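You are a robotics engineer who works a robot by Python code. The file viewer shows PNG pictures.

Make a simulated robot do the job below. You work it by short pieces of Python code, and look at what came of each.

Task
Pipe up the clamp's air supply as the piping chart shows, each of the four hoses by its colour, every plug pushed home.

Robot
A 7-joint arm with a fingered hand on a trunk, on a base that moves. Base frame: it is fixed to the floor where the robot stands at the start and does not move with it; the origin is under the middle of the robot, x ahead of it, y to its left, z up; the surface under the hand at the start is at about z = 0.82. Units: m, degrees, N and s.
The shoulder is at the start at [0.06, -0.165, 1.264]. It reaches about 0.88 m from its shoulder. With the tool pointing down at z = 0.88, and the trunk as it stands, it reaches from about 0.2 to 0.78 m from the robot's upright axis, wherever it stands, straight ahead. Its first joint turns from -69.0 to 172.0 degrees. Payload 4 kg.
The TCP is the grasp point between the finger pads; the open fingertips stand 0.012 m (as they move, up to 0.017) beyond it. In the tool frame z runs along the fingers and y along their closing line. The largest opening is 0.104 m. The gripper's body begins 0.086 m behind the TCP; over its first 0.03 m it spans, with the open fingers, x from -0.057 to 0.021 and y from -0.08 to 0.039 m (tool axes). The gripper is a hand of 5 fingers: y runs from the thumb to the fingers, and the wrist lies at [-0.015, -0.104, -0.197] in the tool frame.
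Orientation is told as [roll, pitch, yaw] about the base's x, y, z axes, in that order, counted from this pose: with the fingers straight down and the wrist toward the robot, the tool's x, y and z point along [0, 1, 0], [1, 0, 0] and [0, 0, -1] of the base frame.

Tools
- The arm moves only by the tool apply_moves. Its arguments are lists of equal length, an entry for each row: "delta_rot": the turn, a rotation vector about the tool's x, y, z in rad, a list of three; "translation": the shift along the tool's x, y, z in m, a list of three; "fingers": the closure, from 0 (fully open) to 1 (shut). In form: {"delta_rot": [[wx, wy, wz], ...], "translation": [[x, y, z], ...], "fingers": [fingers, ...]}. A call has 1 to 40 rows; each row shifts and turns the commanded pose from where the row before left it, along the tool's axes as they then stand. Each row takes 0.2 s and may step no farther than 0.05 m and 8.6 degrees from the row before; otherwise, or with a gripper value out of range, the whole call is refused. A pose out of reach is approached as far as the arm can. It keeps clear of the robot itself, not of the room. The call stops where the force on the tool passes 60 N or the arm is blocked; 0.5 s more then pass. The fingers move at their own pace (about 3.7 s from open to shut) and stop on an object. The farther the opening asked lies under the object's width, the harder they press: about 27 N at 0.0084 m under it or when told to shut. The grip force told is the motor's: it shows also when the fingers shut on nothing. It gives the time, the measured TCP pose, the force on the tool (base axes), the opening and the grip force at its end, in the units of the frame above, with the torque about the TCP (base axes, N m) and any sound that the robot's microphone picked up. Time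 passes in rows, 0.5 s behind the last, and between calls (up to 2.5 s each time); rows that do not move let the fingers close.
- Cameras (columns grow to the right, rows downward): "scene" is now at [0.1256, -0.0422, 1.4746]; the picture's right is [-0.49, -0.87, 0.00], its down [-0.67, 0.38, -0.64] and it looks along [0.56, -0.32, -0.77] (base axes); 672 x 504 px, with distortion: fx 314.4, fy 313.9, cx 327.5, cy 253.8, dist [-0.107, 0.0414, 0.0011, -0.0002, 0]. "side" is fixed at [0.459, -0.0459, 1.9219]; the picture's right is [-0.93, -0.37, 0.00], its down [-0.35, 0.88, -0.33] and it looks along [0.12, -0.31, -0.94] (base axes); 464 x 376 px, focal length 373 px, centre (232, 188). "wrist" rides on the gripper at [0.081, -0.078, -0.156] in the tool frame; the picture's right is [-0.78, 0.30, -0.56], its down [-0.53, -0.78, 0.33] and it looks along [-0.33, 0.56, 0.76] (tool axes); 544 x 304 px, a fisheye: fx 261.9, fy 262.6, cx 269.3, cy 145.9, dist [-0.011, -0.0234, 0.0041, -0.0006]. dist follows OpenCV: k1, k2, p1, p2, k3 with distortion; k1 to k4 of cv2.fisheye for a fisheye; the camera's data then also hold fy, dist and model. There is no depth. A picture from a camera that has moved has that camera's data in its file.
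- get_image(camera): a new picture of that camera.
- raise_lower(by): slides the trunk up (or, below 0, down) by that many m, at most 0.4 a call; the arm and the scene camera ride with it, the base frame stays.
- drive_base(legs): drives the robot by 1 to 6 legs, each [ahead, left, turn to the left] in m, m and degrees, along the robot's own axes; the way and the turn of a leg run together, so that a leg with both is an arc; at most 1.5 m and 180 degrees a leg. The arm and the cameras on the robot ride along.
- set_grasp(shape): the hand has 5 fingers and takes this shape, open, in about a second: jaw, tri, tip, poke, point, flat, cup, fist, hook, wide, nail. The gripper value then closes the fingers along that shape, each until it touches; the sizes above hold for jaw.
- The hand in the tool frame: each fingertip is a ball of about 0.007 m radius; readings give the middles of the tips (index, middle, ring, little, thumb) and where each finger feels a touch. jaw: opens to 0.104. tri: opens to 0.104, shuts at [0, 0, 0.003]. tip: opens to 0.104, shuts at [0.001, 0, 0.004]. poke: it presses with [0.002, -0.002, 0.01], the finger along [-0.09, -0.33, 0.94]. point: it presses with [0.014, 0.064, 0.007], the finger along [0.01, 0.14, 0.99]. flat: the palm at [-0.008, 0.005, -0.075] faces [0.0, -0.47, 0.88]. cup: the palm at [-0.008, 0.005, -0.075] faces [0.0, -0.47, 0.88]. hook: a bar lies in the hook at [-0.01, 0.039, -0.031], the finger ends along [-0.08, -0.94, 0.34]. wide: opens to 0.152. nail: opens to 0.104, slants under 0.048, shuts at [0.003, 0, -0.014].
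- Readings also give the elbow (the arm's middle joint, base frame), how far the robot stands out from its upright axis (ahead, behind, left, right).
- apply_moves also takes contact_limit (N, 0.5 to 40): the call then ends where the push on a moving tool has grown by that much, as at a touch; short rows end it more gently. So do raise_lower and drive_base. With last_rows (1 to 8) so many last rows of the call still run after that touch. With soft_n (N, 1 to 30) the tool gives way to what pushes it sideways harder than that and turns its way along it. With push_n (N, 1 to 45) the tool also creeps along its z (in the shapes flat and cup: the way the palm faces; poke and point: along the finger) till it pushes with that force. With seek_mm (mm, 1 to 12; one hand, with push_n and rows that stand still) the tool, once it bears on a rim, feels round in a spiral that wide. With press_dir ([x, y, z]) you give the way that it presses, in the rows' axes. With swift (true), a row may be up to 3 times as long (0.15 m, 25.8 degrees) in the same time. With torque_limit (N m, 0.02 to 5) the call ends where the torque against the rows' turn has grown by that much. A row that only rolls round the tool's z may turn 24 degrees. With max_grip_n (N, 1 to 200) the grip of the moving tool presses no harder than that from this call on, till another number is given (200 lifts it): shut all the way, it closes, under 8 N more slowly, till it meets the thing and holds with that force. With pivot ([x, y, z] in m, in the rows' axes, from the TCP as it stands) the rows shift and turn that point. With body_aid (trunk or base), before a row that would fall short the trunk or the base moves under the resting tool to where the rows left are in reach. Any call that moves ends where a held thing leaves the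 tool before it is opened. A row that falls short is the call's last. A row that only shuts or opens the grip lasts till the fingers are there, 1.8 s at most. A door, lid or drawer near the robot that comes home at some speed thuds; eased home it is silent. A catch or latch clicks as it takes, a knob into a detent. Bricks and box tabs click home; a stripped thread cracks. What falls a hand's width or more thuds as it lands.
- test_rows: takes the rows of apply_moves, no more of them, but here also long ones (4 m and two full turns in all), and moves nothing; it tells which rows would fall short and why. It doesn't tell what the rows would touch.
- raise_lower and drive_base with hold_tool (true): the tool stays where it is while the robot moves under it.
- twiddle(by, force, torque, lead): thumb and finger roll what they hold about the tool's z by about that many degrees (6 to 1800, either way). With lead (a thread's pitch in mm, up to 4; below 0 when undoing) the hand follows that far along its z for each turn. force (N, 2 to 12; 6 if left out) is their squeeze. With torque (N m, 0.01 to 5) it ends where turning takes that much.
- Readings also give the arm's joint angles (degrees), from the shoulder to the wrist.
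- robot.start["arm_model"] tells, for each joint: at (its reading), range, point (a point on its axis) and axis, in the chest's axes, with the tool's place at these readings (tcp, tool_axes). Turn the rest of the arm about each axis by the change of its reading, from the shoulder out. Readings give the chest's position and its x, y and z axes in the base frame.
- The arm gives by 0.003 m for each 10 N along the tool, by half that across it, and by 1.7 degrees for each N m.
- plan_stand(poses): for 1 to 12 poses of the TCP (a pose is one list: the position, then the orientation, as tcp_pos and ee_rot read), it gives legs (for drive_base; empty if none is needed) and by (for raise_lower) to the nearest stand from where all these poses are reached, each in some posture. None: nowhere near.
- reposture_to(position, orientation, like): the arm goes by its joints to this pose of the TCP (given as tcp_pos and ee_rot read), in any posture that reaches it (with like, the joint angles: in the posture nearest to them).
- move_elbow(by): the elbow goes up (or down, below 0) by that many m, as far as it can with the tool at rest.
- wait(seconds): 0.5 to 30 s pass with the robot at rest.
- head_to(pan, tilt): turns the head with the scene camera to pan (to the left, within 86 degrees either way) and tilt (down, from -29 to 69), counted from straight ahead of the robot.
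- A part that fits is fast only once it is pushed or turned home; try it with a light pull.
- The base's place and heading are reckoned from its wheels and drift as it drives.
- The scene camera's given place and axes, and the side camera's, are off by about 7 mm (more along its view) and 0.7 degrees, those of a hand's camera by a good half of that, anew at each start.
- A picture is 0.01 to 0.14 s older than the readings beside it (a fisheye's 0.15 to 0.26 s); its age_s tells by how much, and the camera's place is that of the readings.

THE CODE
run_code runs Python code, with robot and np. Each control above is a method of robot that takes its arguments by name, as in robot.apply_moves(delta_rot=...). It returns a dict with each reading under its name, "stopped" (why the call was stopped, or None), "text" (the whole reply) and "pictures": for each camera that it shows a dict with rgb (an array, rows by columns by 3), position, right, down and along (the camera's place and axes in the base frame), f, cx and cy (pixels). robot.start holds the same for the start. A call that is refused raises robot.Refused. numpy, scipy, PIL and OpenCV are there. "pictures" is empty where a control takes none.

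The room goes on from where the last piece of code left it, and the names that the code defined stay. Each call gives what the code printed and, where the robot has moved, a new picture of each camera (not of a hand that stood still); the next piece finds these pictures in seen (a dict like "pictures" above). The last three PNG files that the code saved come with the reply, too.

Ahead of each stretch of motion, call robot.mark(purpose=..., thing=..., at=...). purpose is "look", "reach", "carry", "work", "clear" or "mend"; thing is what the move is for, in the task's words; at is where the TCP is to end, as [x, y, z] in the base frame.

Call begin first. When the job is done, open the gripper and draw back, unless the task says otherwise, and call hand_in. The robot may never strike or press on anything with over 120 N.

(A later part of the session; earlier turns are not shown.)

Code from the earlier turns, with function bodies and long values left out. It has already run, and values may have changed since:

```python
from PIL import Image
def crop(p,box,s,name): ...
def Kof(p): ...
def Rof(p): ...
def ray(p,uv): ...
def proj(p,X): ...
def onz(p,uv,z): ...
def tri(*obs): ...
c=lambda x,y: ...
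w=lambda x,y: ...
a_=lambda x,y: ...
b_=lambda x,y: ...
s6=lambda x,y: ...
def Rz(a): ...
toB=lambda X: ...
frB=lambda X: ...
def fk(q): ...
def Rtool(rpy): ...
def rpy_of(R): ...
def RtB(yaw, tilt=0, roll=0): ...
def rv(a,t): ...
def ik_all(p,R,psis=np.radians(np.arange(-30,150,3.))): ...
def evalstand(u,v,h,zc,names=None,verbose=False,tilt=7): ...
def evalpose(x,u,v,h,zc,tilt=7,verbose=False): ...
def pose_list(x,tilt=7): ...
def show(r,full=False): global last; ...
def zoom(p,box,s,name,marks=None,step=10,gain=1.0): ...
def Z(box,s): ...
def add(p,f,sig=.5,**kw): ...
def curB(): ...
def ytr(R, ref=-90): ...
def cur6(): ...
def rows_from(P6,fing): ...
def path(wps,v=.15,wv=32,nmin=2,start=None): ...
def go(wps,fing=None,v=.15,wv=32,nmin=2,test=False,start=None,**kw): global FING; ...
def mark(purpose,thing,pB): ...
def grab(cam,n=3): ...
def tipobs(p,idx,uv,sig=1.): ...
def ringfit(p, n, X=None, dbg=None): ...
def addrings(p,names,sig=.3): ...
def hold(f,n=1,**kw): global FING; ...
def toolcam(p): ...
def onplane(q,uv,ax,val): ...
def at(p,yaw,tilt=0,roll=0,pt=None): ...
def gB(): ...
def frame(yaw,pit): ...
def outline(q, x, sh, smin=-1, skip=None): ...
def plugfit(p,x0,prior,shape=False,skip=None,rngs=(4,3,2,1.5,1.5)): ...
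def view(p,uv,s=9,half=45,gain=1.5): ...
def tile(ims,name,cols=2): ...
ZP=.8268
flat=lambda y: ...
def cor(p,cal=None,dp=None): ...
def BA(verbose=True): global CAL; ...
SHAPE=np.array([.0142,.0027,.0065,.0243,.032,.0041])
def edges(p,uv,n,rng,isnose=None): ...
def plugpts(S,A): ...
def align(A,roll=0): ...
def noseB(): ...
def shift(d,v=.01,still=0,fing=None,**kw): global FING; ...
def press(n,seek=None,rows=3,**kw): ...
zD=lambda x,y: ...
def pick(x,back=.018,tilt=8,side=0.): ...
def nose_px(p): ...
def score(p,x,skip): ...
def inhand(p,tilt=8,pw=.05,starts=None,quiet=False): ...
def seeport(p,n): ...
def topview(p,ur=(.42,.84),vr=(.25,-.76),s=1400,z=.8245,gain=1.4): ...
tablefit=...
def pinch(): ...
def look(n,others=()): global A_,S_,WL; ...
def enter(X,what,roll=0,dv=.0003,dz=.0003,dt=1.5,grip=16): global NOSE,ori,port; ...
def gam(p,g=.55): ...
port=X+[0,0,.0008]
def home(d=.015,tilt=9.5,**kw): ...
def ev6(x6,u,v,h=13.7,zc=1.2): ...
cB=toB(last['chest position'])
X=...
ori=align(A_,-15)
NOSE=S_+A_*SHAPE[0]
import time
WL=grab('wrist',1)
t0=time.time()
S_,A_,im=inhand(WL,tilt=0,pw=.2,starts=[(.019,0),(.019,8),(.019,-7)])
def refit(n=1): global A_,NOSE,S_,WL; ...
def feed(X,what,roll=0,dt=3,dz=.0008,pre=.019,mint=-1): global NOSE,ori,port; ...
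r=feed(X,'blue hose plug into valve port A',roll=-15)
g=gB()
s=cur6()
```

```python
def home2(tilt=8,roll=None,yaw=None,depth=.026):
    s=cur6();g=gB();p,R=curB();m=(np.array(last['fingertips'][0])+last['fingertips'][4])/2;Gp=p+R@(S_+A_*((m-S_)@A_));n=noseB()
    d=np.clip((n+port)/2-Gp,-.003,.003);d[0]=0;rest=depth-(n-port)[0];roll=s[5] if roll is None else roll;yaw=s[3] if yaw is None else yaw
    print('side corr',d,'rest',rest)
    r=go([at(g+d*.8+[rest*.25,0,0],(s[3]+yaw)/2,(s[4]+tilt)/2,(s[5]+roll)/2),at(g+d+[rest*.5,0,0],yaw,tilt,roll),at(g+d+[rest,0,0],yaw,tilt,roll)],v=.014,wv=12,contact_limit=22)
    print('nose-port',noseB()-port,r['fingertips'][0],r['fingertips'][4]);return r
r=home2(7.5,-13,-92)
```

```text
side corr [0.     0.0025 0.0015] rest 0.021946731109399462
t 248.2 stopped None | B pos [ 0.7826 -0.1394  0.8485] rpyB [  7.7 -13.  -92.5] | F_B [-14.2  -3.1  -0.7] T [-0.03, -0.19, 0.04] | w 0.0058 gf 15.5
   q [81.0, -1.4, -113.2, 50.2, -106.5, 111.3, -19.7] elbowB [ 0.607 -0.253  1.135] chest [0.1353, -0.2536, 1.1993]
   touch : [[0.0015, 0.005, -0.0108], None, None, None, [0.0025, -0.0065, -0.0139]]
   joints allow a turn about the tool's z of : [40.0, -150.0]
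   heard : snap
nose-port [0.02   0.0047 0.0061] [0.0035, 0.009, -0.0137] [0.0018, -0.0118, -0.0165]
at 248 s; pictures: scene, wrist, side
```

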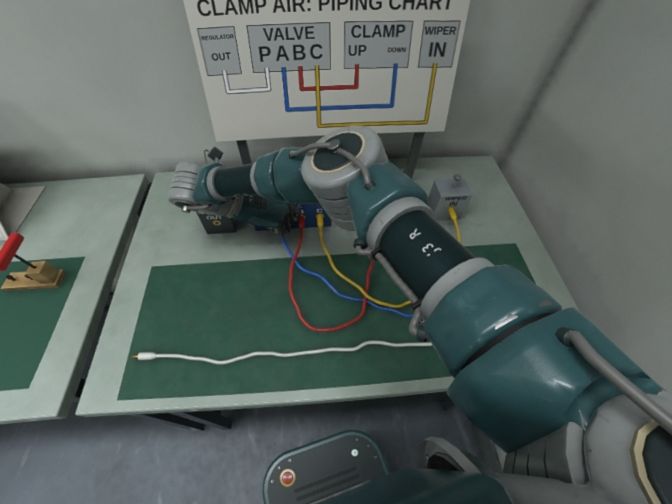

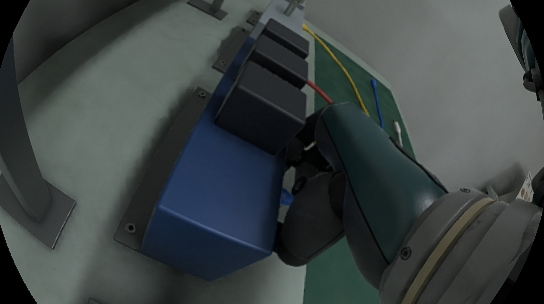

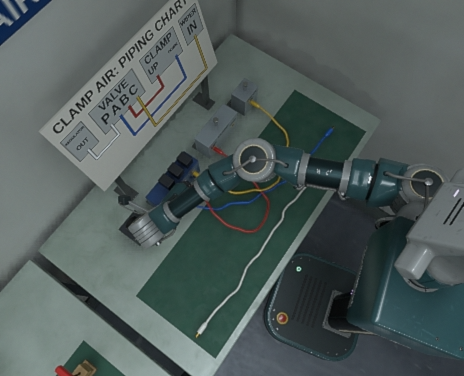

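```python
r=shift([-.0115,-.001,0],v=.02,still=3)
D39=grab('side');topview(D39,(.42,.72),(-.36,-.72),3200,z=ZP,gain=1.7).save('a.png')
```

```text
t 249.9 stopped None | B pos [ 0.7796 -0.1426  0.8501] rpyB [  7.8 -13.2 -92.5] | F_B [ 6.6  1.7 -0.3] T [-0.06, 0.06, 0.03] | w 0.0059 gf 15.6
   q [81.5, -0.1, -112.8, 53.7, -106.2, 112.1, -17.3] elbowB [ 0.609 -0.257  1.14 ] chest [0.1401, -0.2531, 1.1983]
   mean force : [5.98, 0.74, -1.24]
   touch : [[0.0006, 0.0031, -0.0096], None, None, None, [0.0048, -0.0088, -0.0127]]
   joints allow a turn about the tool's z of : [190.0, -150.0]
   nose-port [0.0169 0.0016 0.0077] tips [0.0041, 0.0083, -0.0137] [0.0044, -0.0129, -0.0153]
at 250 s; pictures: scene, wrist, side, a.png
```

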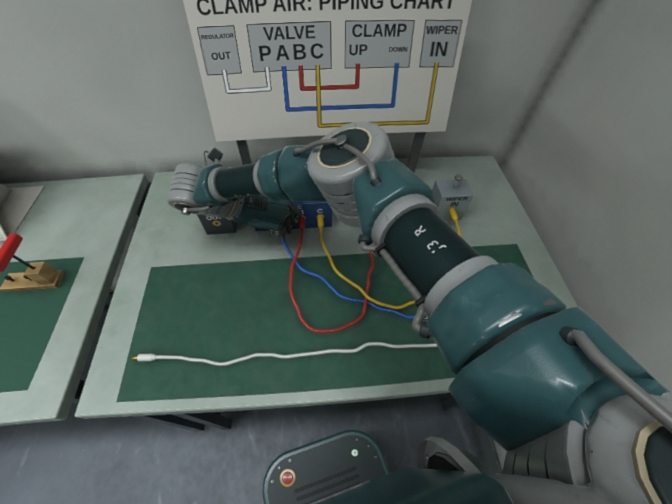

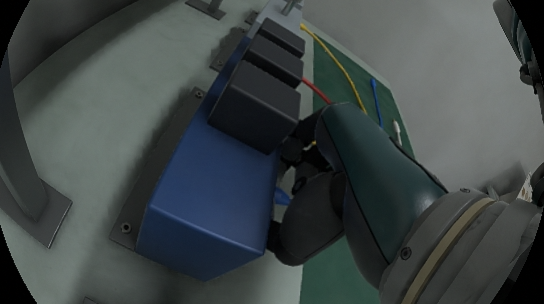

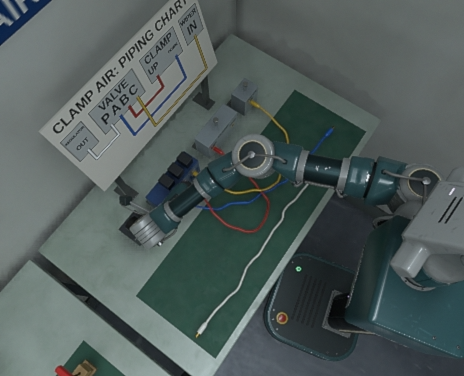

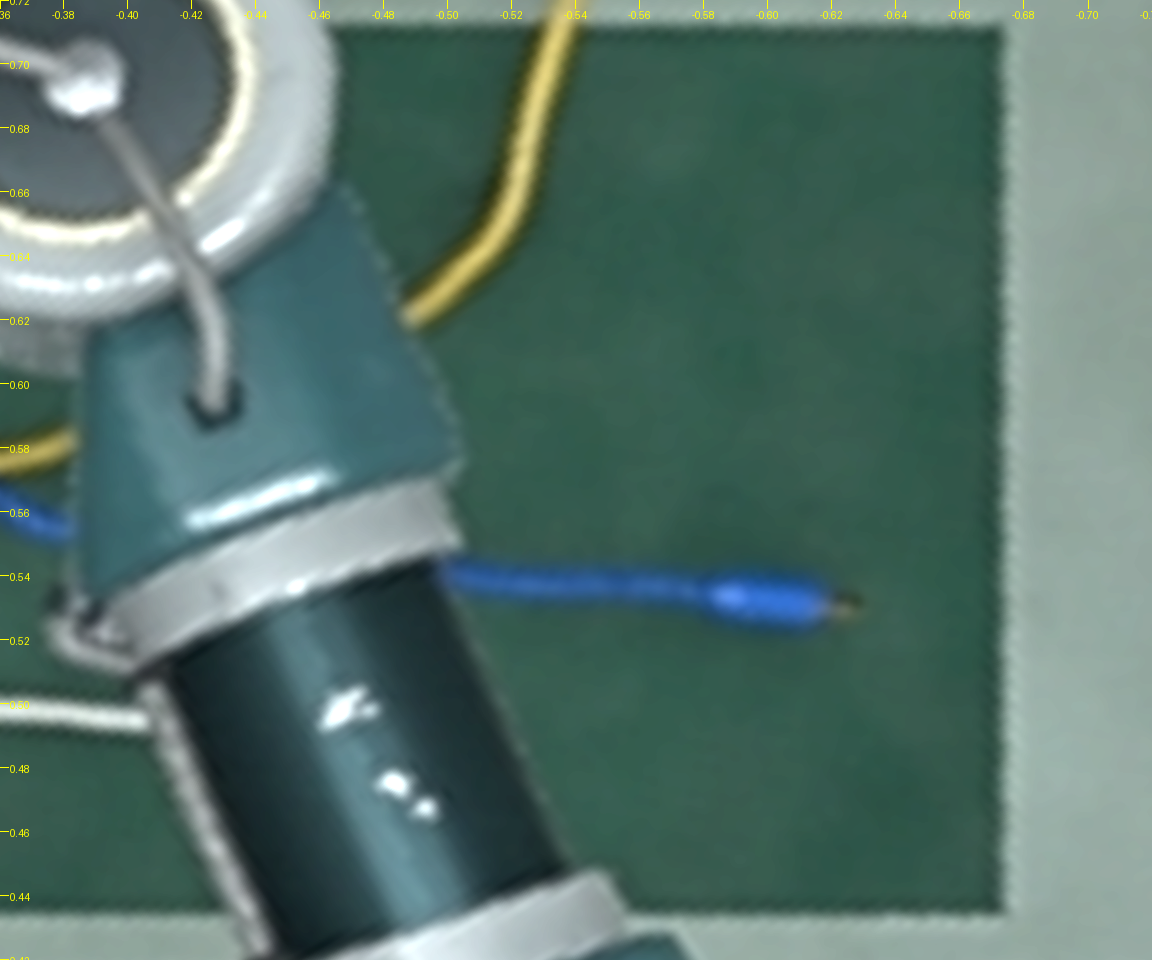

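```python
g=gB()
wps=[at(g+[-.008,.004,.02],-92,8,-12),at([.735,-.175,.92],-100,8,-4),at([.59,-.48,.92],-160,8),at([.534,-.594,.87],-184,8)]
print(ev6(at([.534,-.596,.827],-184,8),cB[0],cB[1]))
t=go(wps+[at([.534,-.596,.826],-184,8)],fing=.78,v=.22,wv=35,test=True)
if 'every row is in reach' in t:
    mark('clear','blue hose plug in valve port A',wps[1])
    r=hold(.78,1)
    mark('reach','blue hose, right plug',at([.534,-.596,.827],-184,8))
    r=go(wps,v=.22,wv=35)
    W40=grab('wrist');S40=grab('scene')
    x,im=tablefit(W40,(.533,-.613),-94)
    tile([im,zoom(S40,(245,190,345,260),7,None,gain=1.5)],'a.png');topview(S40).save('b.png')
```

```text
(array([  90.,   86., -125.,  101.,  -83.,   91.,   33.]), 22, array([ 88., 115.]), np.float64(0.45))
23 rows: every row is in reach
fingertips at the last pose, as now bent (base frame): [[0.365, -0.704, 0.825], [0.38, -0.69, 0.869], [0.388, -0.674, 0.872], [0.393, -0.662, 0.877], [0.385, -0.712, 0.827]]
t 252.7 stopped None | B pos [ 0.7797 -0.1419  0.8503] rpyB [  7.7 -13.1 -92.5] | F_B [-0.1  0.2 -0.4] T [0.01, 0.02, 0.0] | w 0.0237 gf 0.0
   q [81.5, -0.3, -112.8, 53.0, -106.1, 112.0, -17.9] elbowB [ 0.608 -0.261  1.14 ] chest [0.1384, -0.253, 1.1982]
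   mean force : [0.34, 0.57, -0.48]
   joints allow a turn about the tool's z of : [190.0, -150.0]
t 257.3 stopped None | B pos [ 0.5315 -0.5943  0.8558] rpyB [  8.4  -0.1 175.8] | F_B [-0.5  0.4  0.2] T [0.0, -0.02, 0.02] | w 0.0237 gf 0.0
   q [86.7, 91.1, -113.6, 106.6, -83.4, 99.3, 36.0] elbowB [ 0.382 -0.687  1.193] chest [0.1364, -0.2569, 1.2011]
   joints allow a turn about the tool's z of : [160.0, -130.0]
shoulder [ 0.5355 -0.6141  0.8268] dir -96.8 err 0.27 score 0.69
at 257 s; pictures: scene, wrist, side, a.png, b.png
```

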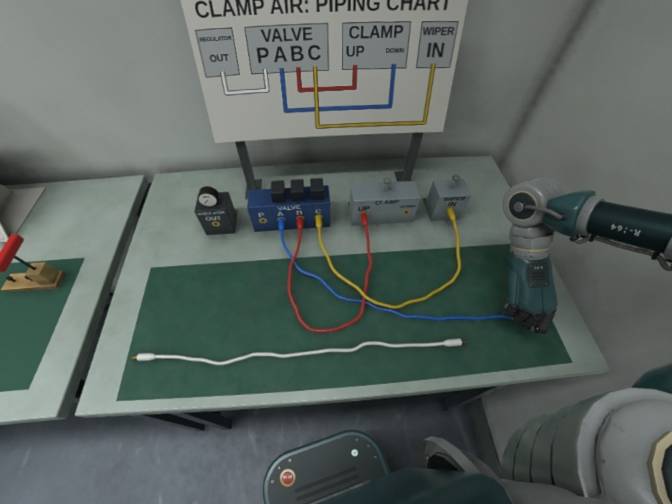

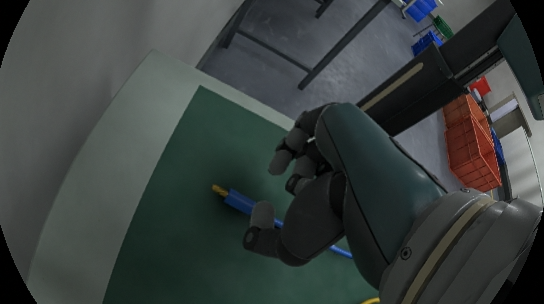

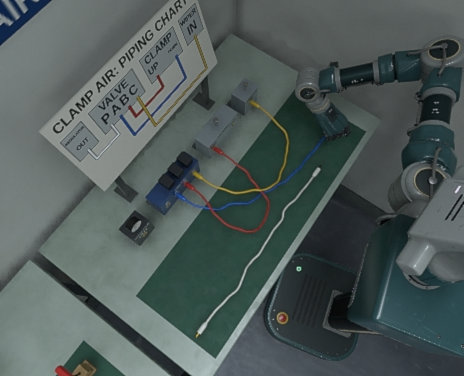

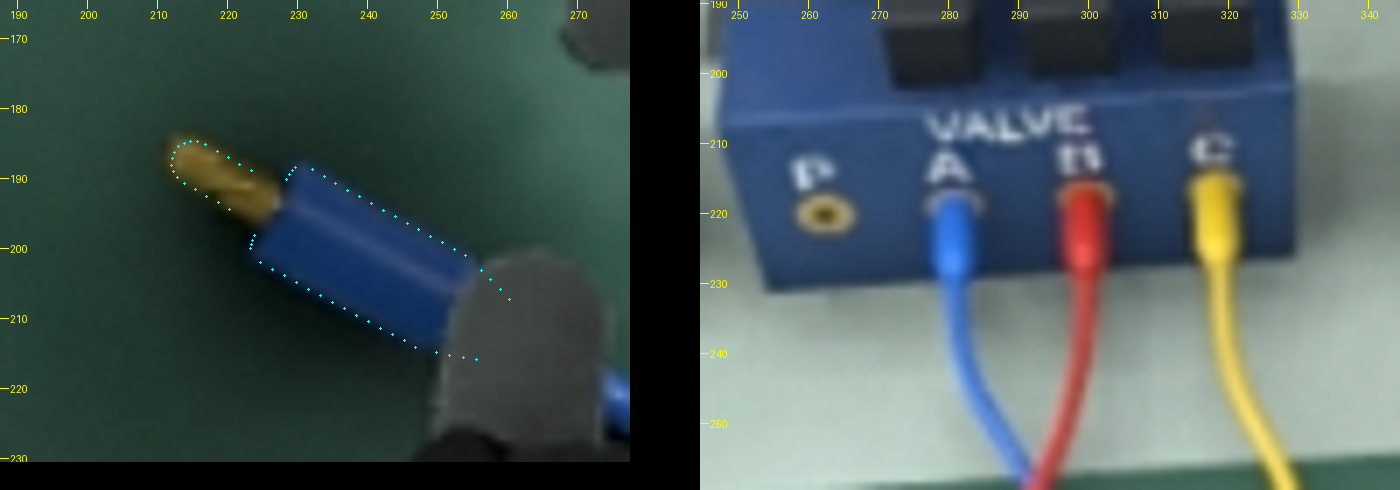

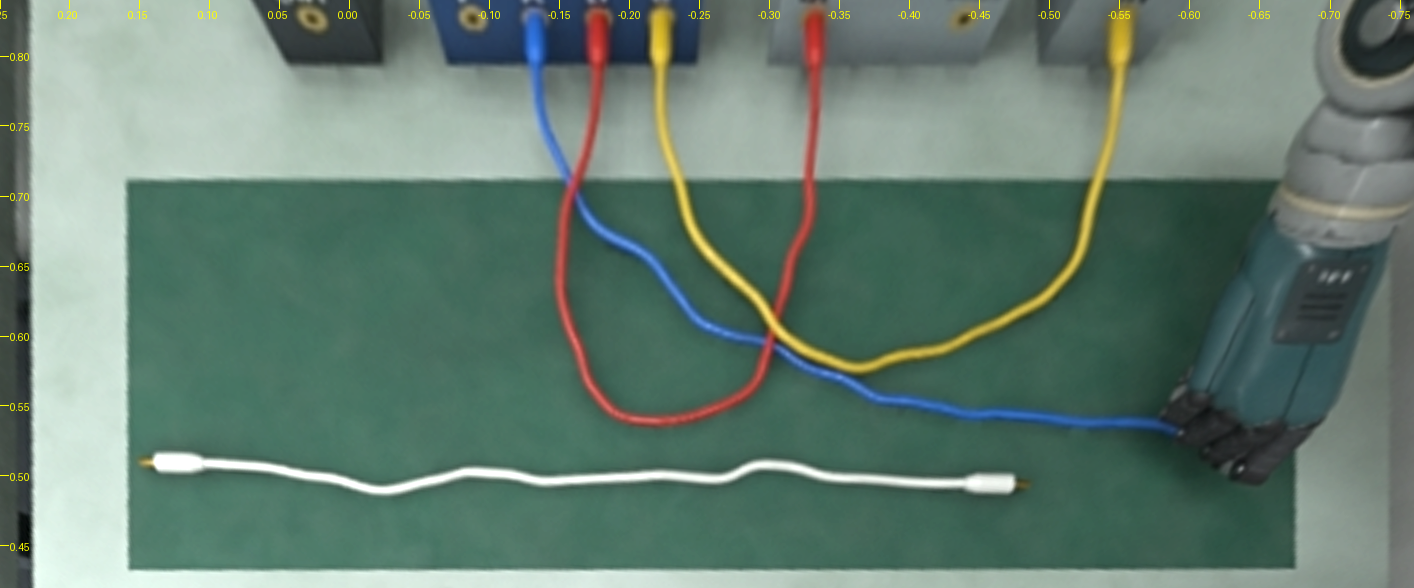

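```python
def look(n,others=()):
    global S_,A_,WL,NOSE
    WL=grab('wrist',1);m=(WL['tips'][0]+WL['tips'][4])/2;b=float(np.clip((S_-m)@A_,.013,.021))
    S_,A_,im=inhand(WL,tilt=4,pw=.12,starts=[(b,-10),(b,-3),(b,4)]);NOSE=S_+A_*SHAPE[0]
    dbg=[];s=ringfit(WL,n,dbg=dbg)[1];X=seeport(WL,n)
    tile([im,view(WL,proj(cor(WL),frB(X)),6,45,gain=2),Image.fromarray(np.vstack(dbg))],'b.png',3)
    p,R=curB();a=R@A_;sc_=score(WL,np.r_[p+R@S_,np.arctan2(a[1],a[0]),np.arcsin(a[2])],(.009,.024))
    return X,(s>.62 and sc_>.72 and abs(A_[1])<.16 and abs(A_[2])<.2)
r=pick(x,back=.019)
if gB()[2]<.8315:
    r=pinch()
    if r['grip_width']>.0062:
        wps=[at([.545,-.585,.86],-182,8),at([.63,-.52,.93],-145,8),at([.70,-.44,.91],-103,7),at([.71,-.423,.862],-92,7)]
        t=go(wps,v=.14,wv=30,test=True)
        if 'every row is in reach' in t:
            mark('carry','blue hose plug to clamp port DOWN',at([.76,-.423,.859],-92,7))
            r=go(wps,v=.14,wv=30,max_grip_n=17);print(r['fingertips'][0],r['fingertips'][4])
            S_=np.array([.019,-.003,-.011]);A_=np.array([1.,0,0])
            X,ok=look('DOWN')
            if ok and not r['stopped']: r=feed(X,'blue hose plug into clamp port DOWN')
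```

```text
t 258.6 stopped None | B pos [ 0.537  -0.594   0.8248] rpyB [  8.    0.1 173.6] | F_B [ 0.9 -0.2 -0.7] T [0.0, -0.02, 0.02] | w 0.0237 gf 0.1
   q [83.3, 87.8, -115.4, 102.3, -82.3, 93.2, 35.6] elbowB [ 0.403 -0.679  1.187] chest [0.1365, -0.2568, 1.2011]
   joints allow a turn about the tool's z of : [130.0, -130.0]
t 260.4 stopped stopped in row 7: the force on the tool changed by as much as was asked; the commanded pose now lies on the row's line, as far along as the tool got | B pos [ 0.5373 -0.5943  0.8129] rpyB [  7.8   0.1 173.2] | F_B [-0.1 -0.   1.4] T [-0.01, -0.03, -0.01] | w 0.0234 gf 0.1
   q [81.8, 86.7, -115.9, 100.8, -82.0, 91.1, 35.2] elbowB [ 0.404 -0.676  1.185] chest [0.1365, -0.2566, 1.2011]
   touch : [None, None, None, None, [-0.002, -0.0207, -0.0071]]
   joints allow a turn about the tool's z of : [130.0, -130.0]
   stopped in row 7 : the force on the tool changed by as much as was asked; the commanded pose now lies on the row's line, as far along as the tool got
G [ 0.5365 -0.5949  0.8279] aim [ 0.5362 -0.5951  0.8235]
t 263.2 stopped None | B pos [ 0.536  -0.5946  0.8114] rpyB [  7.8   0.  173.2] | F_B [-0.6  0.4  4.4] T [-0.01, 0.01, 0.01] | w 0.0082 gf 8.1
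   q [81.6, 86.6, -116.0, 100.6, -81.9, 90.9, 35.1] elbowB [ 0.404 -0.676  1.185] chest [0.1362, -0.2564, 1.2012]
   mean force : [-0.44, -0.57, 3.22]
   touch : [[0.0031, 0.007, -0.012], None, None, None, [0.0023, -0.0066, -0.0138]]
   joints allow a turn about the tool's z of : [130.0, -130.0]
[0.0037, 0.0105, -0.0133] [0.0029, -0.0134, -0.0155] [ 0.5353 -0.5952  0.8264]
22 rows: every row is in reach
fingertips at the last pose, as now bent (base frame): [[0.587, -0.591, 0.861], [0.574, -0.574, 0.903], [0.558, -0.567, 0.909], [0.546, -0.564, 0.913], [0.593, -0.568, 0.863]]
t 267.9 stopped None | B pos [ 0.7087 -0.4222  0.8471] rpyB [  6.7   0.  -92.3] | F_B [-0.6 -0.2 -0.2] T [-0.03, 0.01, -0.02] | w 0.006 gf 16.9
   q [87.0, 56.4, -114.7, 108.6, -117.8, 98.8, -14.0] elbowB [ 0.554 -0.577  1.181] chest [0.1373, -0.2552, 1.2004]
   touch : [[0.0027, 0.0043, -0.0136], None, None, None, [0.0025, -0.008, -0.0133]]
   joints allow a turn about the tool's z of : [210.0, -120.0]
[0.0037, 0.0091, -0.0136] [0.0018, -0.0131, -0.015]
shoulder(tool) [ 0.0234 -0.0039 -0.0108] axis(tool) [ 0.9901 -0.1161  0.079 ] grip behind shoulder 0.0208 | B: nose [ 0.745  -0.4181  0.861 ] yaw,pitch [4.4 2.1] err 0.14 score 0.9
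DOWN seen [ 0.7979 -0.4229  0.8586] score 0.64 vs map [0.0005 0.0023 0.    ]
ori [-96.7   7.6   0. ]
t 269.6 stopped None | B pos [ 0.7424 -0.4243  0.8442] rpyB [  7.5   0.  -96.1] | F_B [0.1 0.1 0.8] T [-0.01, -0.02, 0.0] | w 0.006 gf 16.7
   q [86.4, 53.5, -113.2, 100.3, -116.0, 97.8, -15.6] elbowB [ 0.563 -0.564  1.177] chest [0.1373, -0.2553, 1.2004]
   touch : [[0.0033, 0.0046, -0.0125], None, None, None, [0.0017, -0.0076, -0.0145]]
   joints allow a turn about the tool's z of : [210.0, -130.0]
shoulder(tool) [ 0.0228 -0.0043 -0.01  ] axis(tool) [ 0.9901 -0.0987  0.1001] grip behind shoulder 0.0203 | B: nose [ 0.7782 -0.4224  0.8575] yaw,pitch [-0.4  1.7] err 0.21 score 0.84
nose-port [-0.0198  0.0005 -0.0019]
t 271.9 stopped stopped in row 8: the force on the tool changed by as much as was asked; the commanded pose now lies on the row's line, as far along as the tool got | B pos [ 0.7642 -0.423   0.8466] rpyB [  7.9   0.2 -97. ] | F_B [ 0.2  0.8 -0.8] T [-0.03, -0.03, 0.01] | w 0.0058 gf 16.5
   q [86.3, 51.7, -112.4, 95.9, -115.5, 97.3, -17.3] elbowB [ 0.568 -0.553  1.178] chest [0.1376, -0.2551, 1.2004]
   touch : [[0.0032, 0.0046, -0.0132], None, None, None, [0.0028, -0.0083, -0.0138]]
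   joints allow a turn about the tool's z of : [210.0, -130.0]
   stopped in row 8 : the force on the tool changed by as much as was asked; the commanded pose now lies on the row's line, as far along as the tool got
nose-port [0.002  0.0012 0.0008] [0.0037, 0.0091, -0.0136] [0.0034, -0.0126, -0.0145]
at 272 s; pictures: scene, wrist, side, b.png, a.png
```

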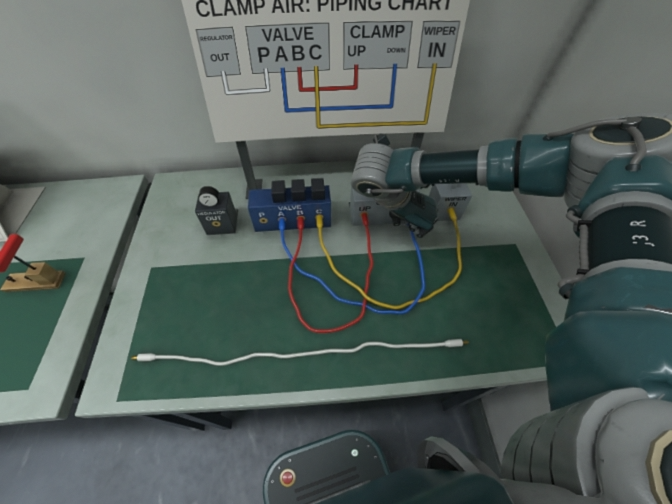

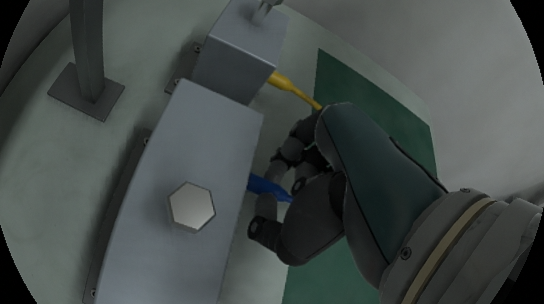

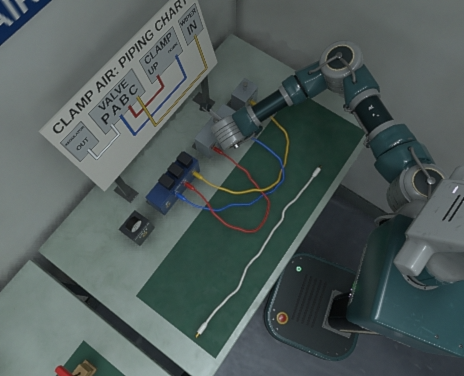

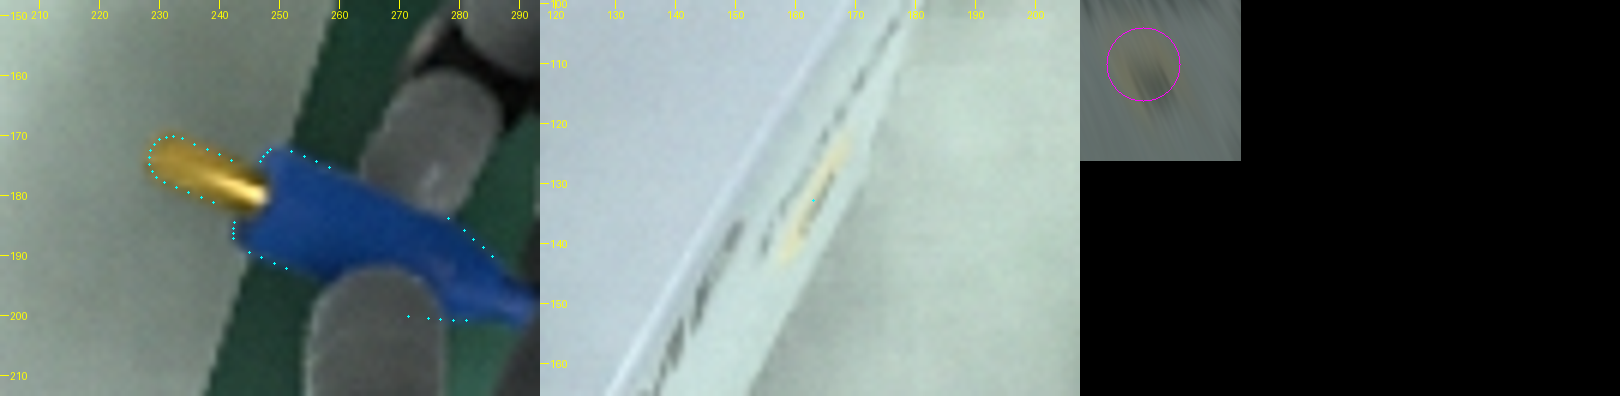

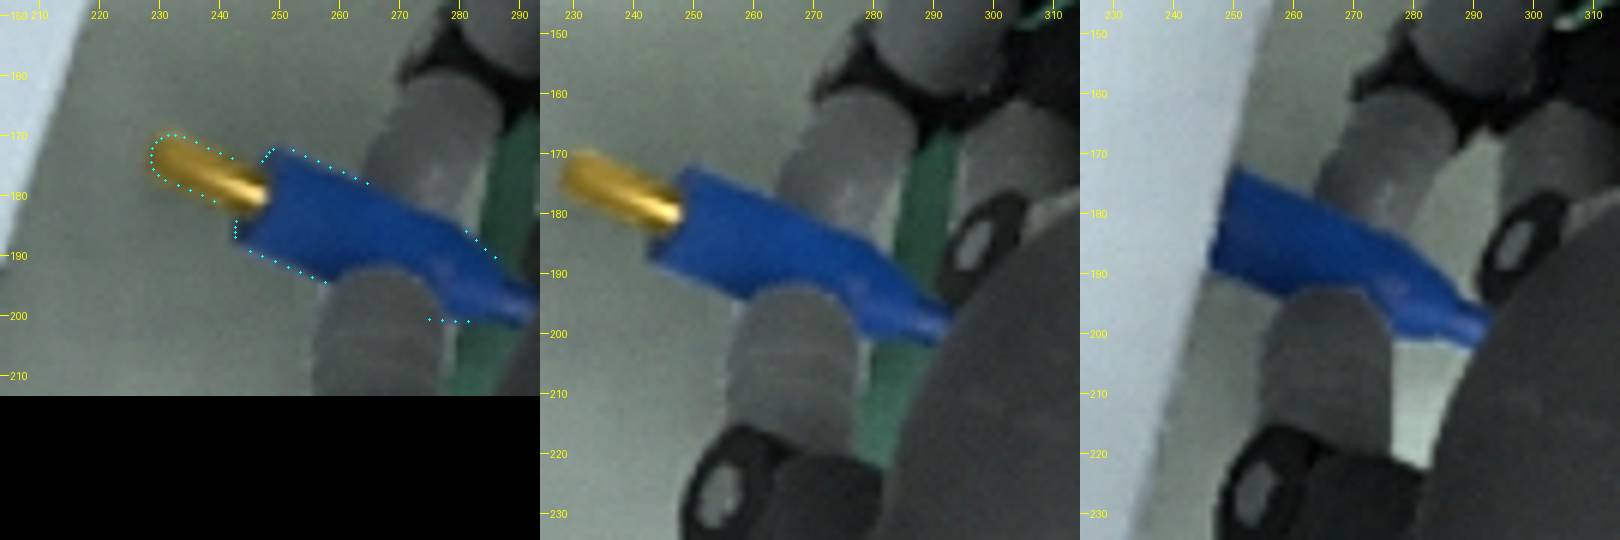

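```python
r=press(11,seek=2.5)
W41=grab('wrist',1);tile([zoom(p,(225,145,315,235),6,None,gain=2.2) for p in(WL,W41)],'a.png')
```

```text
t 275.7 stopped stopped in row 3: it sank and bears again, or is held from two sides; the commanded pose is now the measured one | B pos [ 0.7731 -0.4234  0.8465] rpyB [ 10.5   0.6 -97.2] | F_B [-4.1 -1.6  0.6] T [-0.03, -0.07, 0.04] | w 0.0058 gf 17.0
   q [85.9, 51.5, -112.2, 95.3, -117.4, 96.1, -16.2] elbowB [ 0.572 -0.553  1.179] chest [0.1375, -0.2551, 1.2007]
   mean force : [-4.72, 1.41, 0.17]
   touch : [[0.0034, 0.0046, -0.0123], None, None, None, [0.0023, -0.0085, -0.0141]]
   joints allow a turn about the tool's z of : [210.0, -130.0]
   the tool went since the first touch : [0.005, -0.0012, -0.0001]
   stopped in row 3 : it sank and bears again, or is held from two sides; the commanded pose is now the measured one
   nose-port [0.0103 0.0006 0.0023] tips [0.0037, 0.0091, -0.0136] [0.0012, -0.0125, -0.0144]
at 276 s; pictures: scene, wrist, side, a.png
```

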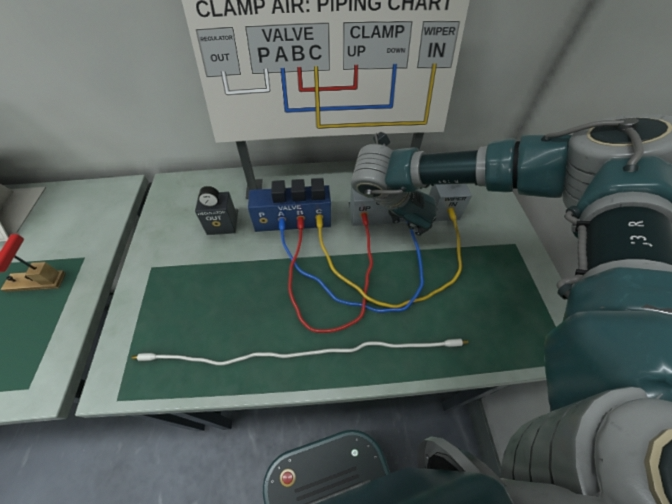

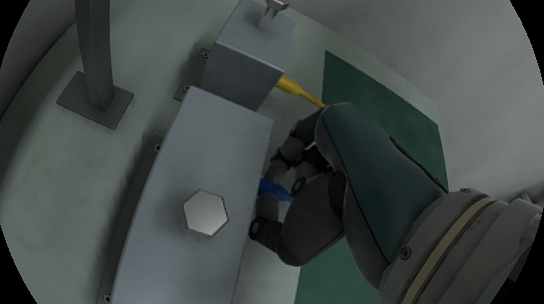

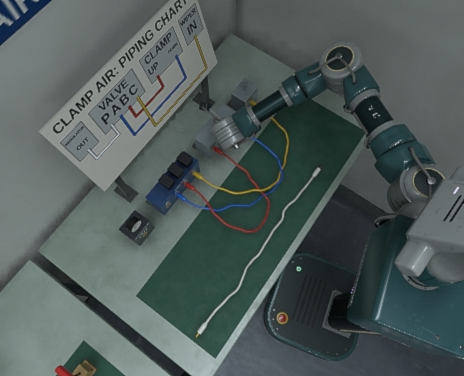

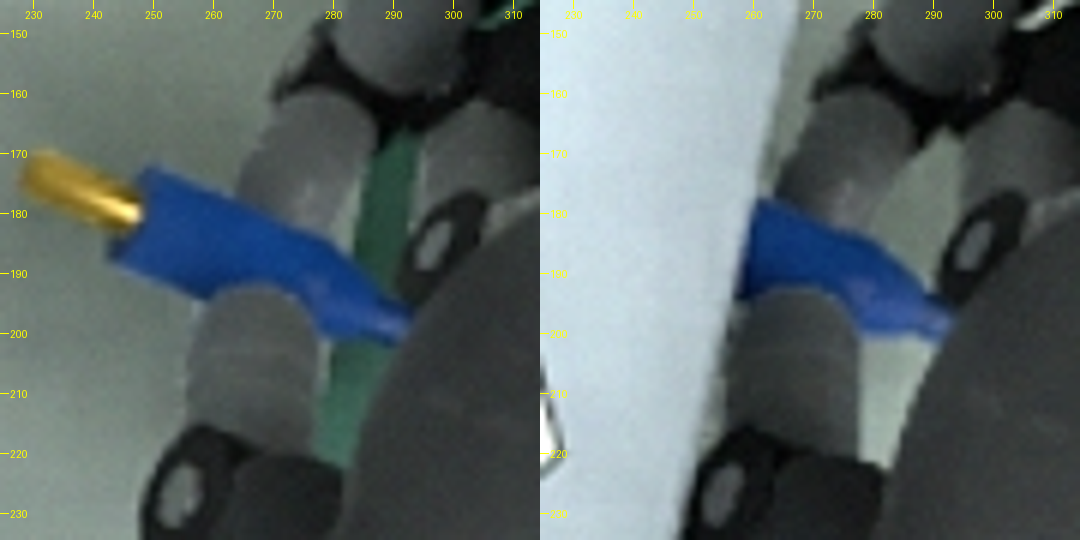

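```python
r=home(.014,9.5)
if 'heard' in r: r=shift([-.0125,0,0],v=.02,still=3)
S42=grab('scene');topview(S42).save('a.png')
```

```text
t 277.6 stopped None | B pos [ 0.7823 -0.4248  0.8463] rpyB [  9.5   0.4 -97. ] | F_B [-17.4   1.2   3.5] T [-0.07, -0.23, 0.06] | w 0.0061 gf 17.1
   q [85.7, 50.1, -111.9, 91.7, -116.5, 95.6, -19.0] elbowB [ 0.572 -0.549  1.178] chest [0.1335, -0.2545, 1.2009]
   touch : [[0.003, 0.0053, -0.0136], None, None, None, [0.002, -0.0068, -0.0138]]
   joints allow a turn about the tool's z of : [210.0, -130.0]
   heard : snap
nose-port [ 0.0197 -0.0007  0.0015]
t 279.7 stopped None | B pos [ 0.7787 -0.4229  0.8469] rpyB [  9.7   0.5 -96.9] | F_B [5.3 1.2 1.6] T [-0.03, 0.08, 0.09] | w 0.0065 gf 16.8
   q [85.9, 51.1, -111.9, 94.1, -116.9, 96.1, -17.7] elbowB [ 0.571 -0.551  1.178] chest [0.1374, -0.2559, 1.1995]
   mean force : [5.13, 0.06, 1.42]
   touch : [[0.0026, 0.0039, -0.0129], None, None, None, [0.004, -0.0081, -0.0144]]
   joints allow a turn about the tool's z of : [210.0, -130.0]
   nose-port [0.016  0.0013 0.0022] tips [0.0037, 0.0091, -0.0136] [0.0039, -0.013, -0.0151]
at 280 s; pictures: scene, wrist, side, a.png
```

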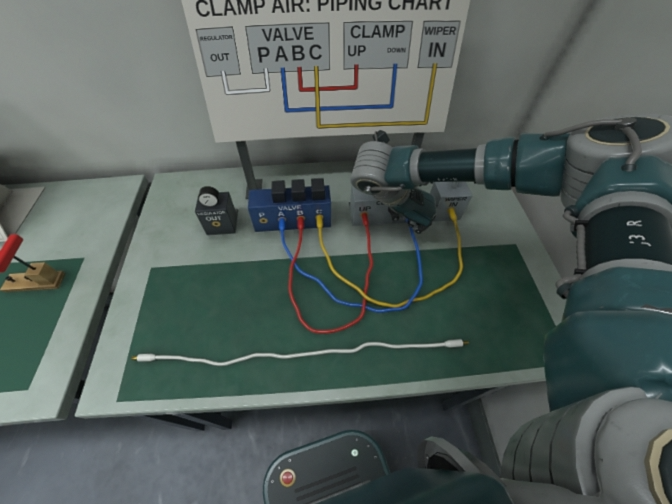

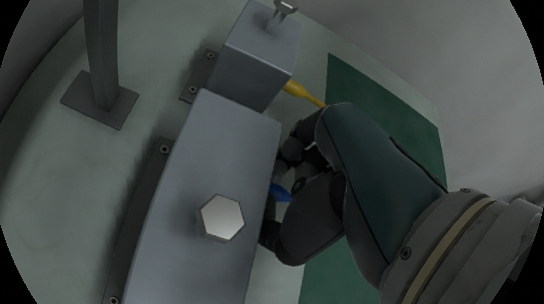

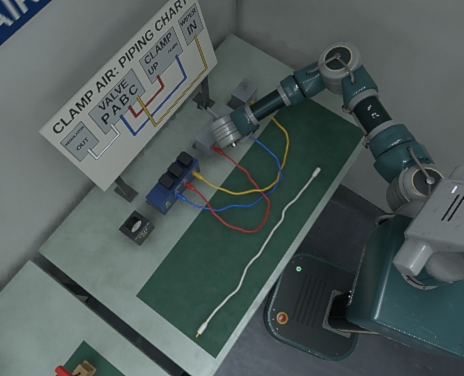

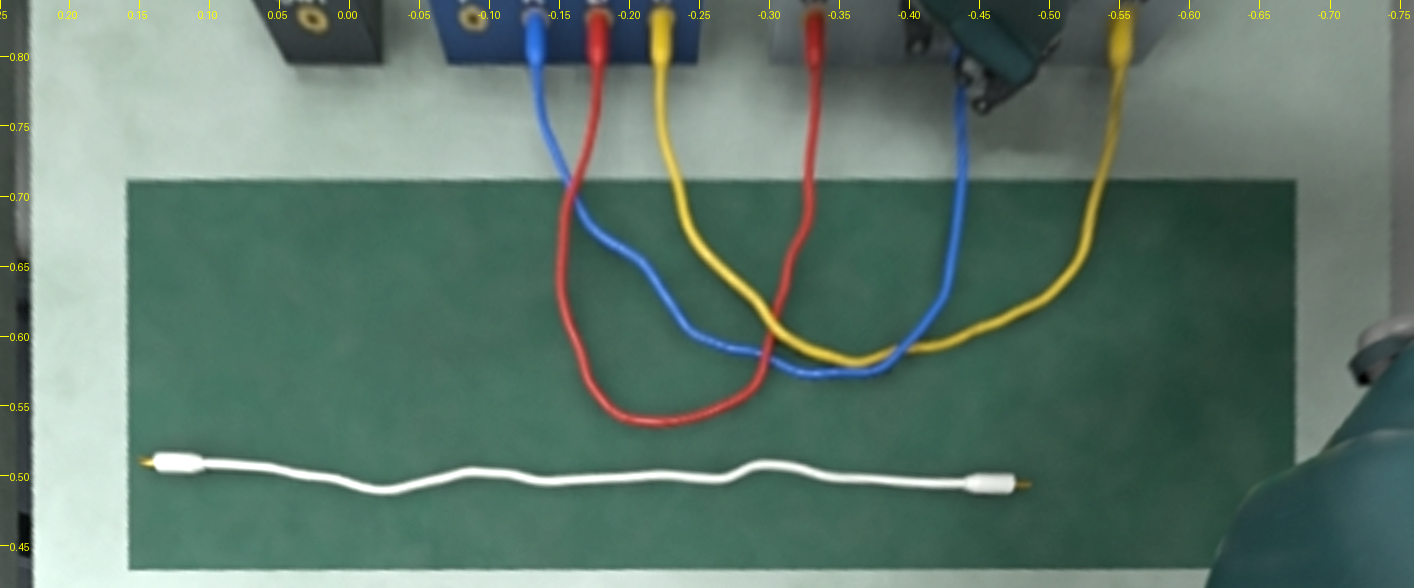

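```python
g=gB();dS=np.array([.01,.13,0])
for n,x6 in dict(P=at([.79,-.093,.859],-96,0,-14),OUT=at([.79,.015,.859],-96,2),wR=at([.50,-.41,.827],-184,8)).items(): print(n,ev6(x6,cB[0]+dS[0],cB[1]+dS[1]))
wps=[at(g+[-.008,0,.02],-96,9),at([.735,-.39,.92],-86,8),at([.56,-.10,.915],-22,8),at(np.array([.509,.113,.875])-dS,-2,8)]
t=go(wps,fing=.78,v=.22,wv=35,test=True)
if 'every row is in reach' in t:
    mark('clear','blue hose plug in clamp port DOWN',wps[1])
    r=hold(.78,1)
    mark('reach','white hose, left plug',at([.509,.116,.827],-2,8))
    r=go(wps,v=.22,wv=35)
    if not r['stopped']:
        l=frB(dS);r=robot.drive_base(legs=[[float(l[0]),float(l[1]),0]]);show(r);print(r['robot x, y, heading'])
        W43=grab('wrist');S43=grab('scene')
        x,im=tablefit(W43,(.509,.135),88)
        tile([im],'a.png');topview(S43).save('b.png')
```

```text
P (array([  90.,    5., -133.,   58.,  -83.,  102.,  -21.]), 13, array([112., 133.]), np.float64(0.596))
OUT (array([  89.,   -3., -127.,   50.,  -80.,   96.,  -20.]), 19, array([ 88., 133.]), np.float64(0.614))
wR (array([ 57.,  88., -94., 114., -86.,  89.,  45.]), 26, array([ 88., 115.]), np.float64(0.392))
21 rows: every row is in reach
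fingertips at the last pose, as now bent (base frame): [[0.487, -0.138, 0.874], [0.471, -0.152, 0.916], [0.465, -0.169, 0.921], [0.46, -0.181, 0.925], [0.466, -0.132, 0.875]]
t 282.1 stopped None | B pos [ 0.7792 -0.4231  0.8471] rpyB [  9.6   0.5 -97. ] | F_B [-0.5 -0.4  0.8] T [0.05, -0.01, 0.0] | w 0.0235 gf 0.1
   q [85.8, 50.8, -111.8, 93.6, -116.7, 96.2, -17.9] elbowB [ 0.57  -0.549  1.173] chest [0.1378, -0.256, 1.2004]
   mean force : [0.41, 0.55, 0.38]
   joints allow a turn about the tool's z of : [210.0, -130.0]
t 287.4 stopped None | B pos [ 0.4966 -0.0189  0.8595] rpyB [ 8.1  0.1 -2.3] | F_B [-0.2  0.6  0.2] T [0.02, 0.01, 0.0] | w 0.0234 gf 0.1
   q [87.9, -1.9, -118.3, 123.2, -134.3, 96.0, -28.2] elbowB [ 0.612 -0.247  1.177] chest [0.1376, -0.2526, 1.2021]
   joints allow a turn about the tool's z of : [290.0, -50.0]
t 289.1 stopped None | B pos [0.505  0.1141 0.8581] rpyB [ 8.   0.1 -2.2] | F_B [-0.3 -0.2 -0.6] T [0.04, 0.0, 0.02] | w 0.0234 gf 0.1
   q [87.8, -1.9, -118.4, 123.1, -134.4, 95.9, -28.2] elbowB [ 0.621 -0.118  1.181] chest [0.18, -0.1279, 1.2022]
[0.1777, -0.1251, 0.0]
shoulder [0.5096 0.1389 0.8268] dir 89.2 err 0.13 score 0.92
at 289 s; pictures: scene, wrist, side, a.png, b.png
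```

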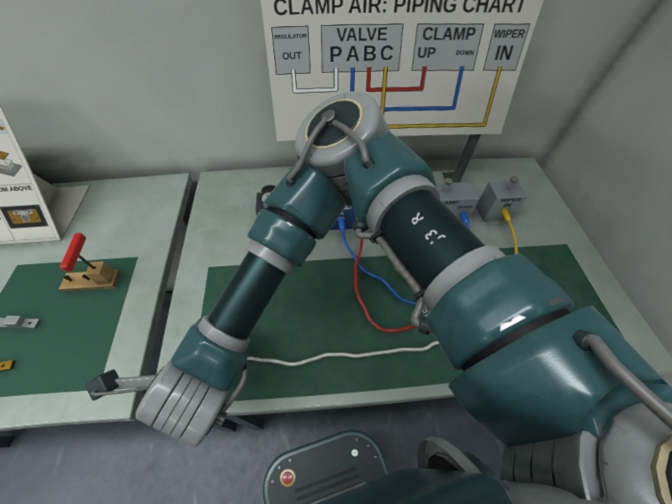

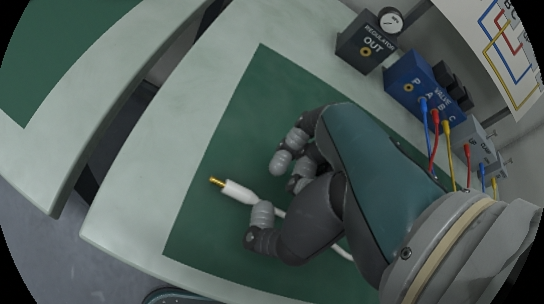

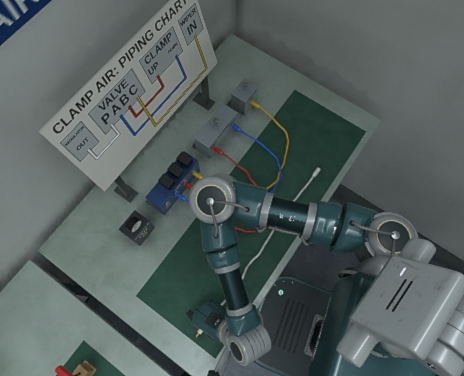

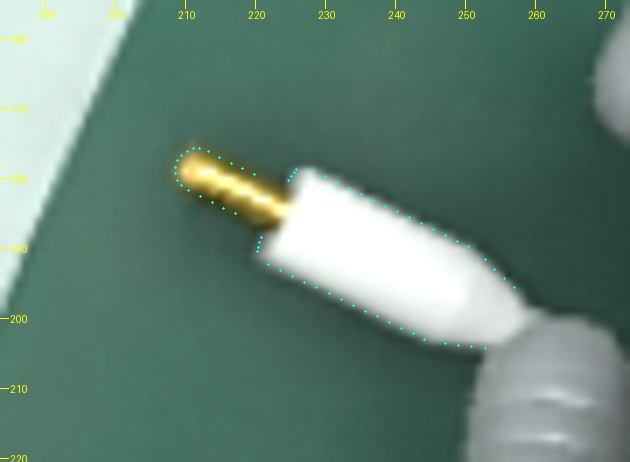

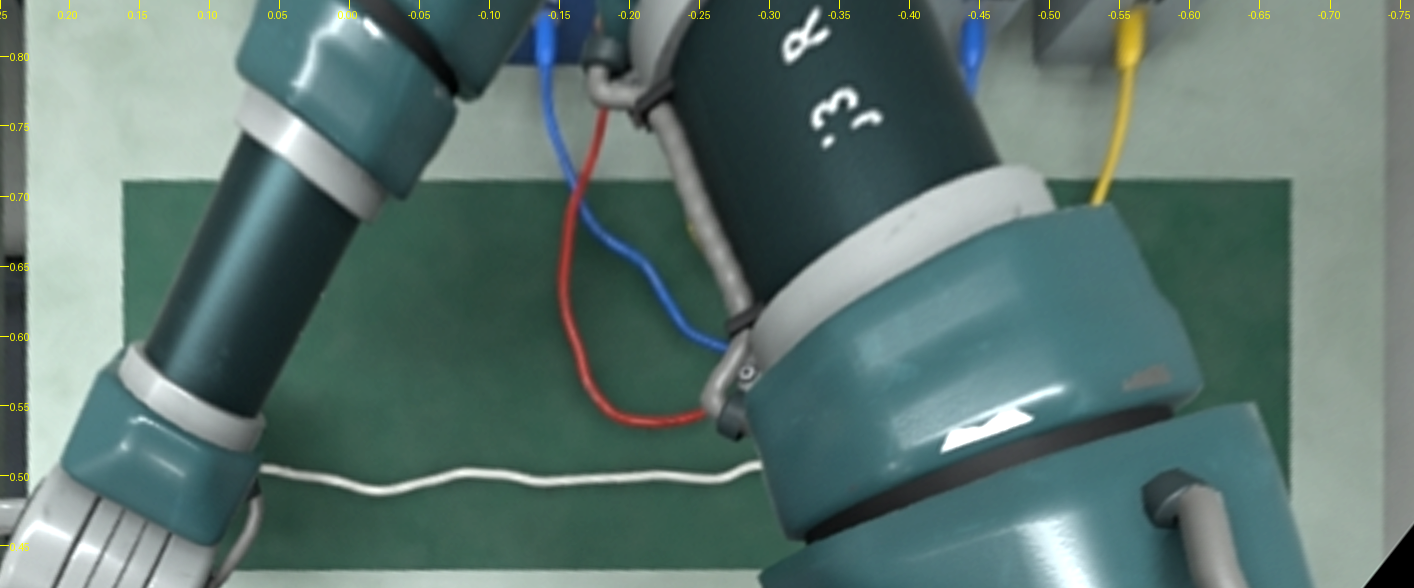

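```python
print([(n,ringfit(W43,n)[1:]) for n in('OUT','P')])
r=pick(x,back=.019)
if gB()[2]<.8315:
    r=pinch()
    if r['grip_width']>.0062:
        wps=[at([.522,.116,.858],-6,8),at([.63,.06,.872],-52,8),at([.708,.017,.862],-93,7)]
        t=go(wps+[at([.765,.017,.86],-96,4),at([.79,.017,.86],-96,8)],v=.14,wv=30,test=True)
        if 'every row is in reach' in t:
            mark('carry','white hose plug to regulator port OUT',at([.76,.017,.859],-93,7))
            r=go(wps,v=.14,wv=30,max_grip_n=17);print(r['fingertips'][0],r['fingertips'][4])
            S_=np.array([.021,-.003,-.011]);A_=np.array([1.,0,0])
            X,ok=look('OUT')
            if ok and not r['stopped']: r=feed(X,'white hose plug into regulator port OUT')
```

```text
[('OUT', (0.9519661068916321, (np.float64(3.25), np.float64(0.5)))), ('P', (0.8752046227455139, (np.float64(3.75), np.float64(0.75))))]
t 290.6 stopped None | B pos [0.5095 0.1188 0.8246] rpyB [ 8.1 -0.2 -0.9] | F_B [-0.   0.1  0. ] T [0.01, 0.01, 0.04] | w 0.0234 gf 0.0
   q [82.1, -1.2, -120.6, 118.9, -140.8, 94.6, -31.4] elbowB [ 0.617 -0.123  1.145] chest [0.1786, -0.1253, 1.2013]
   joints allow a turn about the tool's z of : [290.0, -40.0]
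t 292.5 stopped stopped in row 7: the force on the tool changed by as much as was asked; the commanded pose now lies on the row's line, as far along as the tool got | B pos [0.5115 0.1198 0.8127] rpyB [ 8.1 -0.2 -0.9] | F_B [ 0.4 -0.6  1.6] T [0.01, 0.04, 0.01] | w 0.0235 gf 0.0
   q [81.1, -1.4, -121.9, 117.5, -142.0, 93.5, -31.2] elbowB [ 0.617 -0.12   1.138] chest [0.1784, -0.1255, 1.2013]
   touch : [None, None, None, None, [-0.0026, -0.0209, -0.0068]]
   joints allow a turn about the tool's z of : [290.0, -40.0]
   stopped in row 7 : the force on the tool changed by as much as was asked; the commanded pose now lies on the row's line, as far along as the tool got
G [0.5122 0.1204 0.8277] aim [0.5109 0.1198 0.8235]
t 295.0 stopped None | B pos [0.5102 0.1202 0.8126] rpyB [ 8.2 -0.2 -0.9] | F_B [0.  1.2 3.8] T [0.02, -0.01, -0.01] | w 0.0086 gf 8.0
   q [81.0, -1.4, -122.1, 117.5, -142.2, 93.6, -31.0] elbowB [ 0.617 -0.12   1.138] chest [0.1784, -0.1255, 1.2013]
   mean force : [0.74, 0.09, 3.34]
   touch : [[0.003, 0.0059, -0.0121], None, None, None, [0.0014, -0.0066, -0.0142]]
   joints allow a turn about the tool's z of : [290.0, -40.0]
[0.0043, 0.01, -0.0141] [0.0026, -0.013, -0.0159] [0.5108 0.1207 0.8276]
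24 rows: every row is in reach
fingertips at the last pose, as now bent (base frame): [[0.771, -0.182, 0.858], [0.758, -0.164, 0.9], [0.742, -0.156, 0.904], [0.73, -0.151, 0.909], [0.777, -0.16, 0.859]]
t 299.6 stopped None | B pos [0.7087 0.0178 0.8445] rpyB [  6.8   0.  -92.9] | F_B [0.5 1.3 0.4] T [0.04, -0.04, -0.01] | w 0.0058 gf 16.9
   q [83.5, 7.8, -109.5, 78.4, -99.0, 105.8, 1.5] elbowB [ 0.633 -0.172  1.156] chest [0.1788, -0.1262, 1.2011]
   touch : [[0.0027, 0.0048, -0.013], None, None, None, [0.0016, -0.0078, -0.0147]]
   joints allow a turn about the tool's z of : [180.0, -170.0]
[0.0044, 0.0092, -0.0134] [0.0014, -0.0117, -0.0163]
shoulder(tool) [ 0.0202 -0.0043 -0.0102] axis(tool) [ 0.9894 -0.0931  0.111 ] grip behind shoulder 0.0177 | B: nose [0.7419 0.0217 0.8571] yaw,pitch [2.4 0.4] err 0.15 score 0.68
OUT seen [0.7965 0.0163 0.8586] score 0.7 vs map [-0.0011  0.0032  0.0003]
at 300 s; pictures: scene, wrist, side, b.png
```

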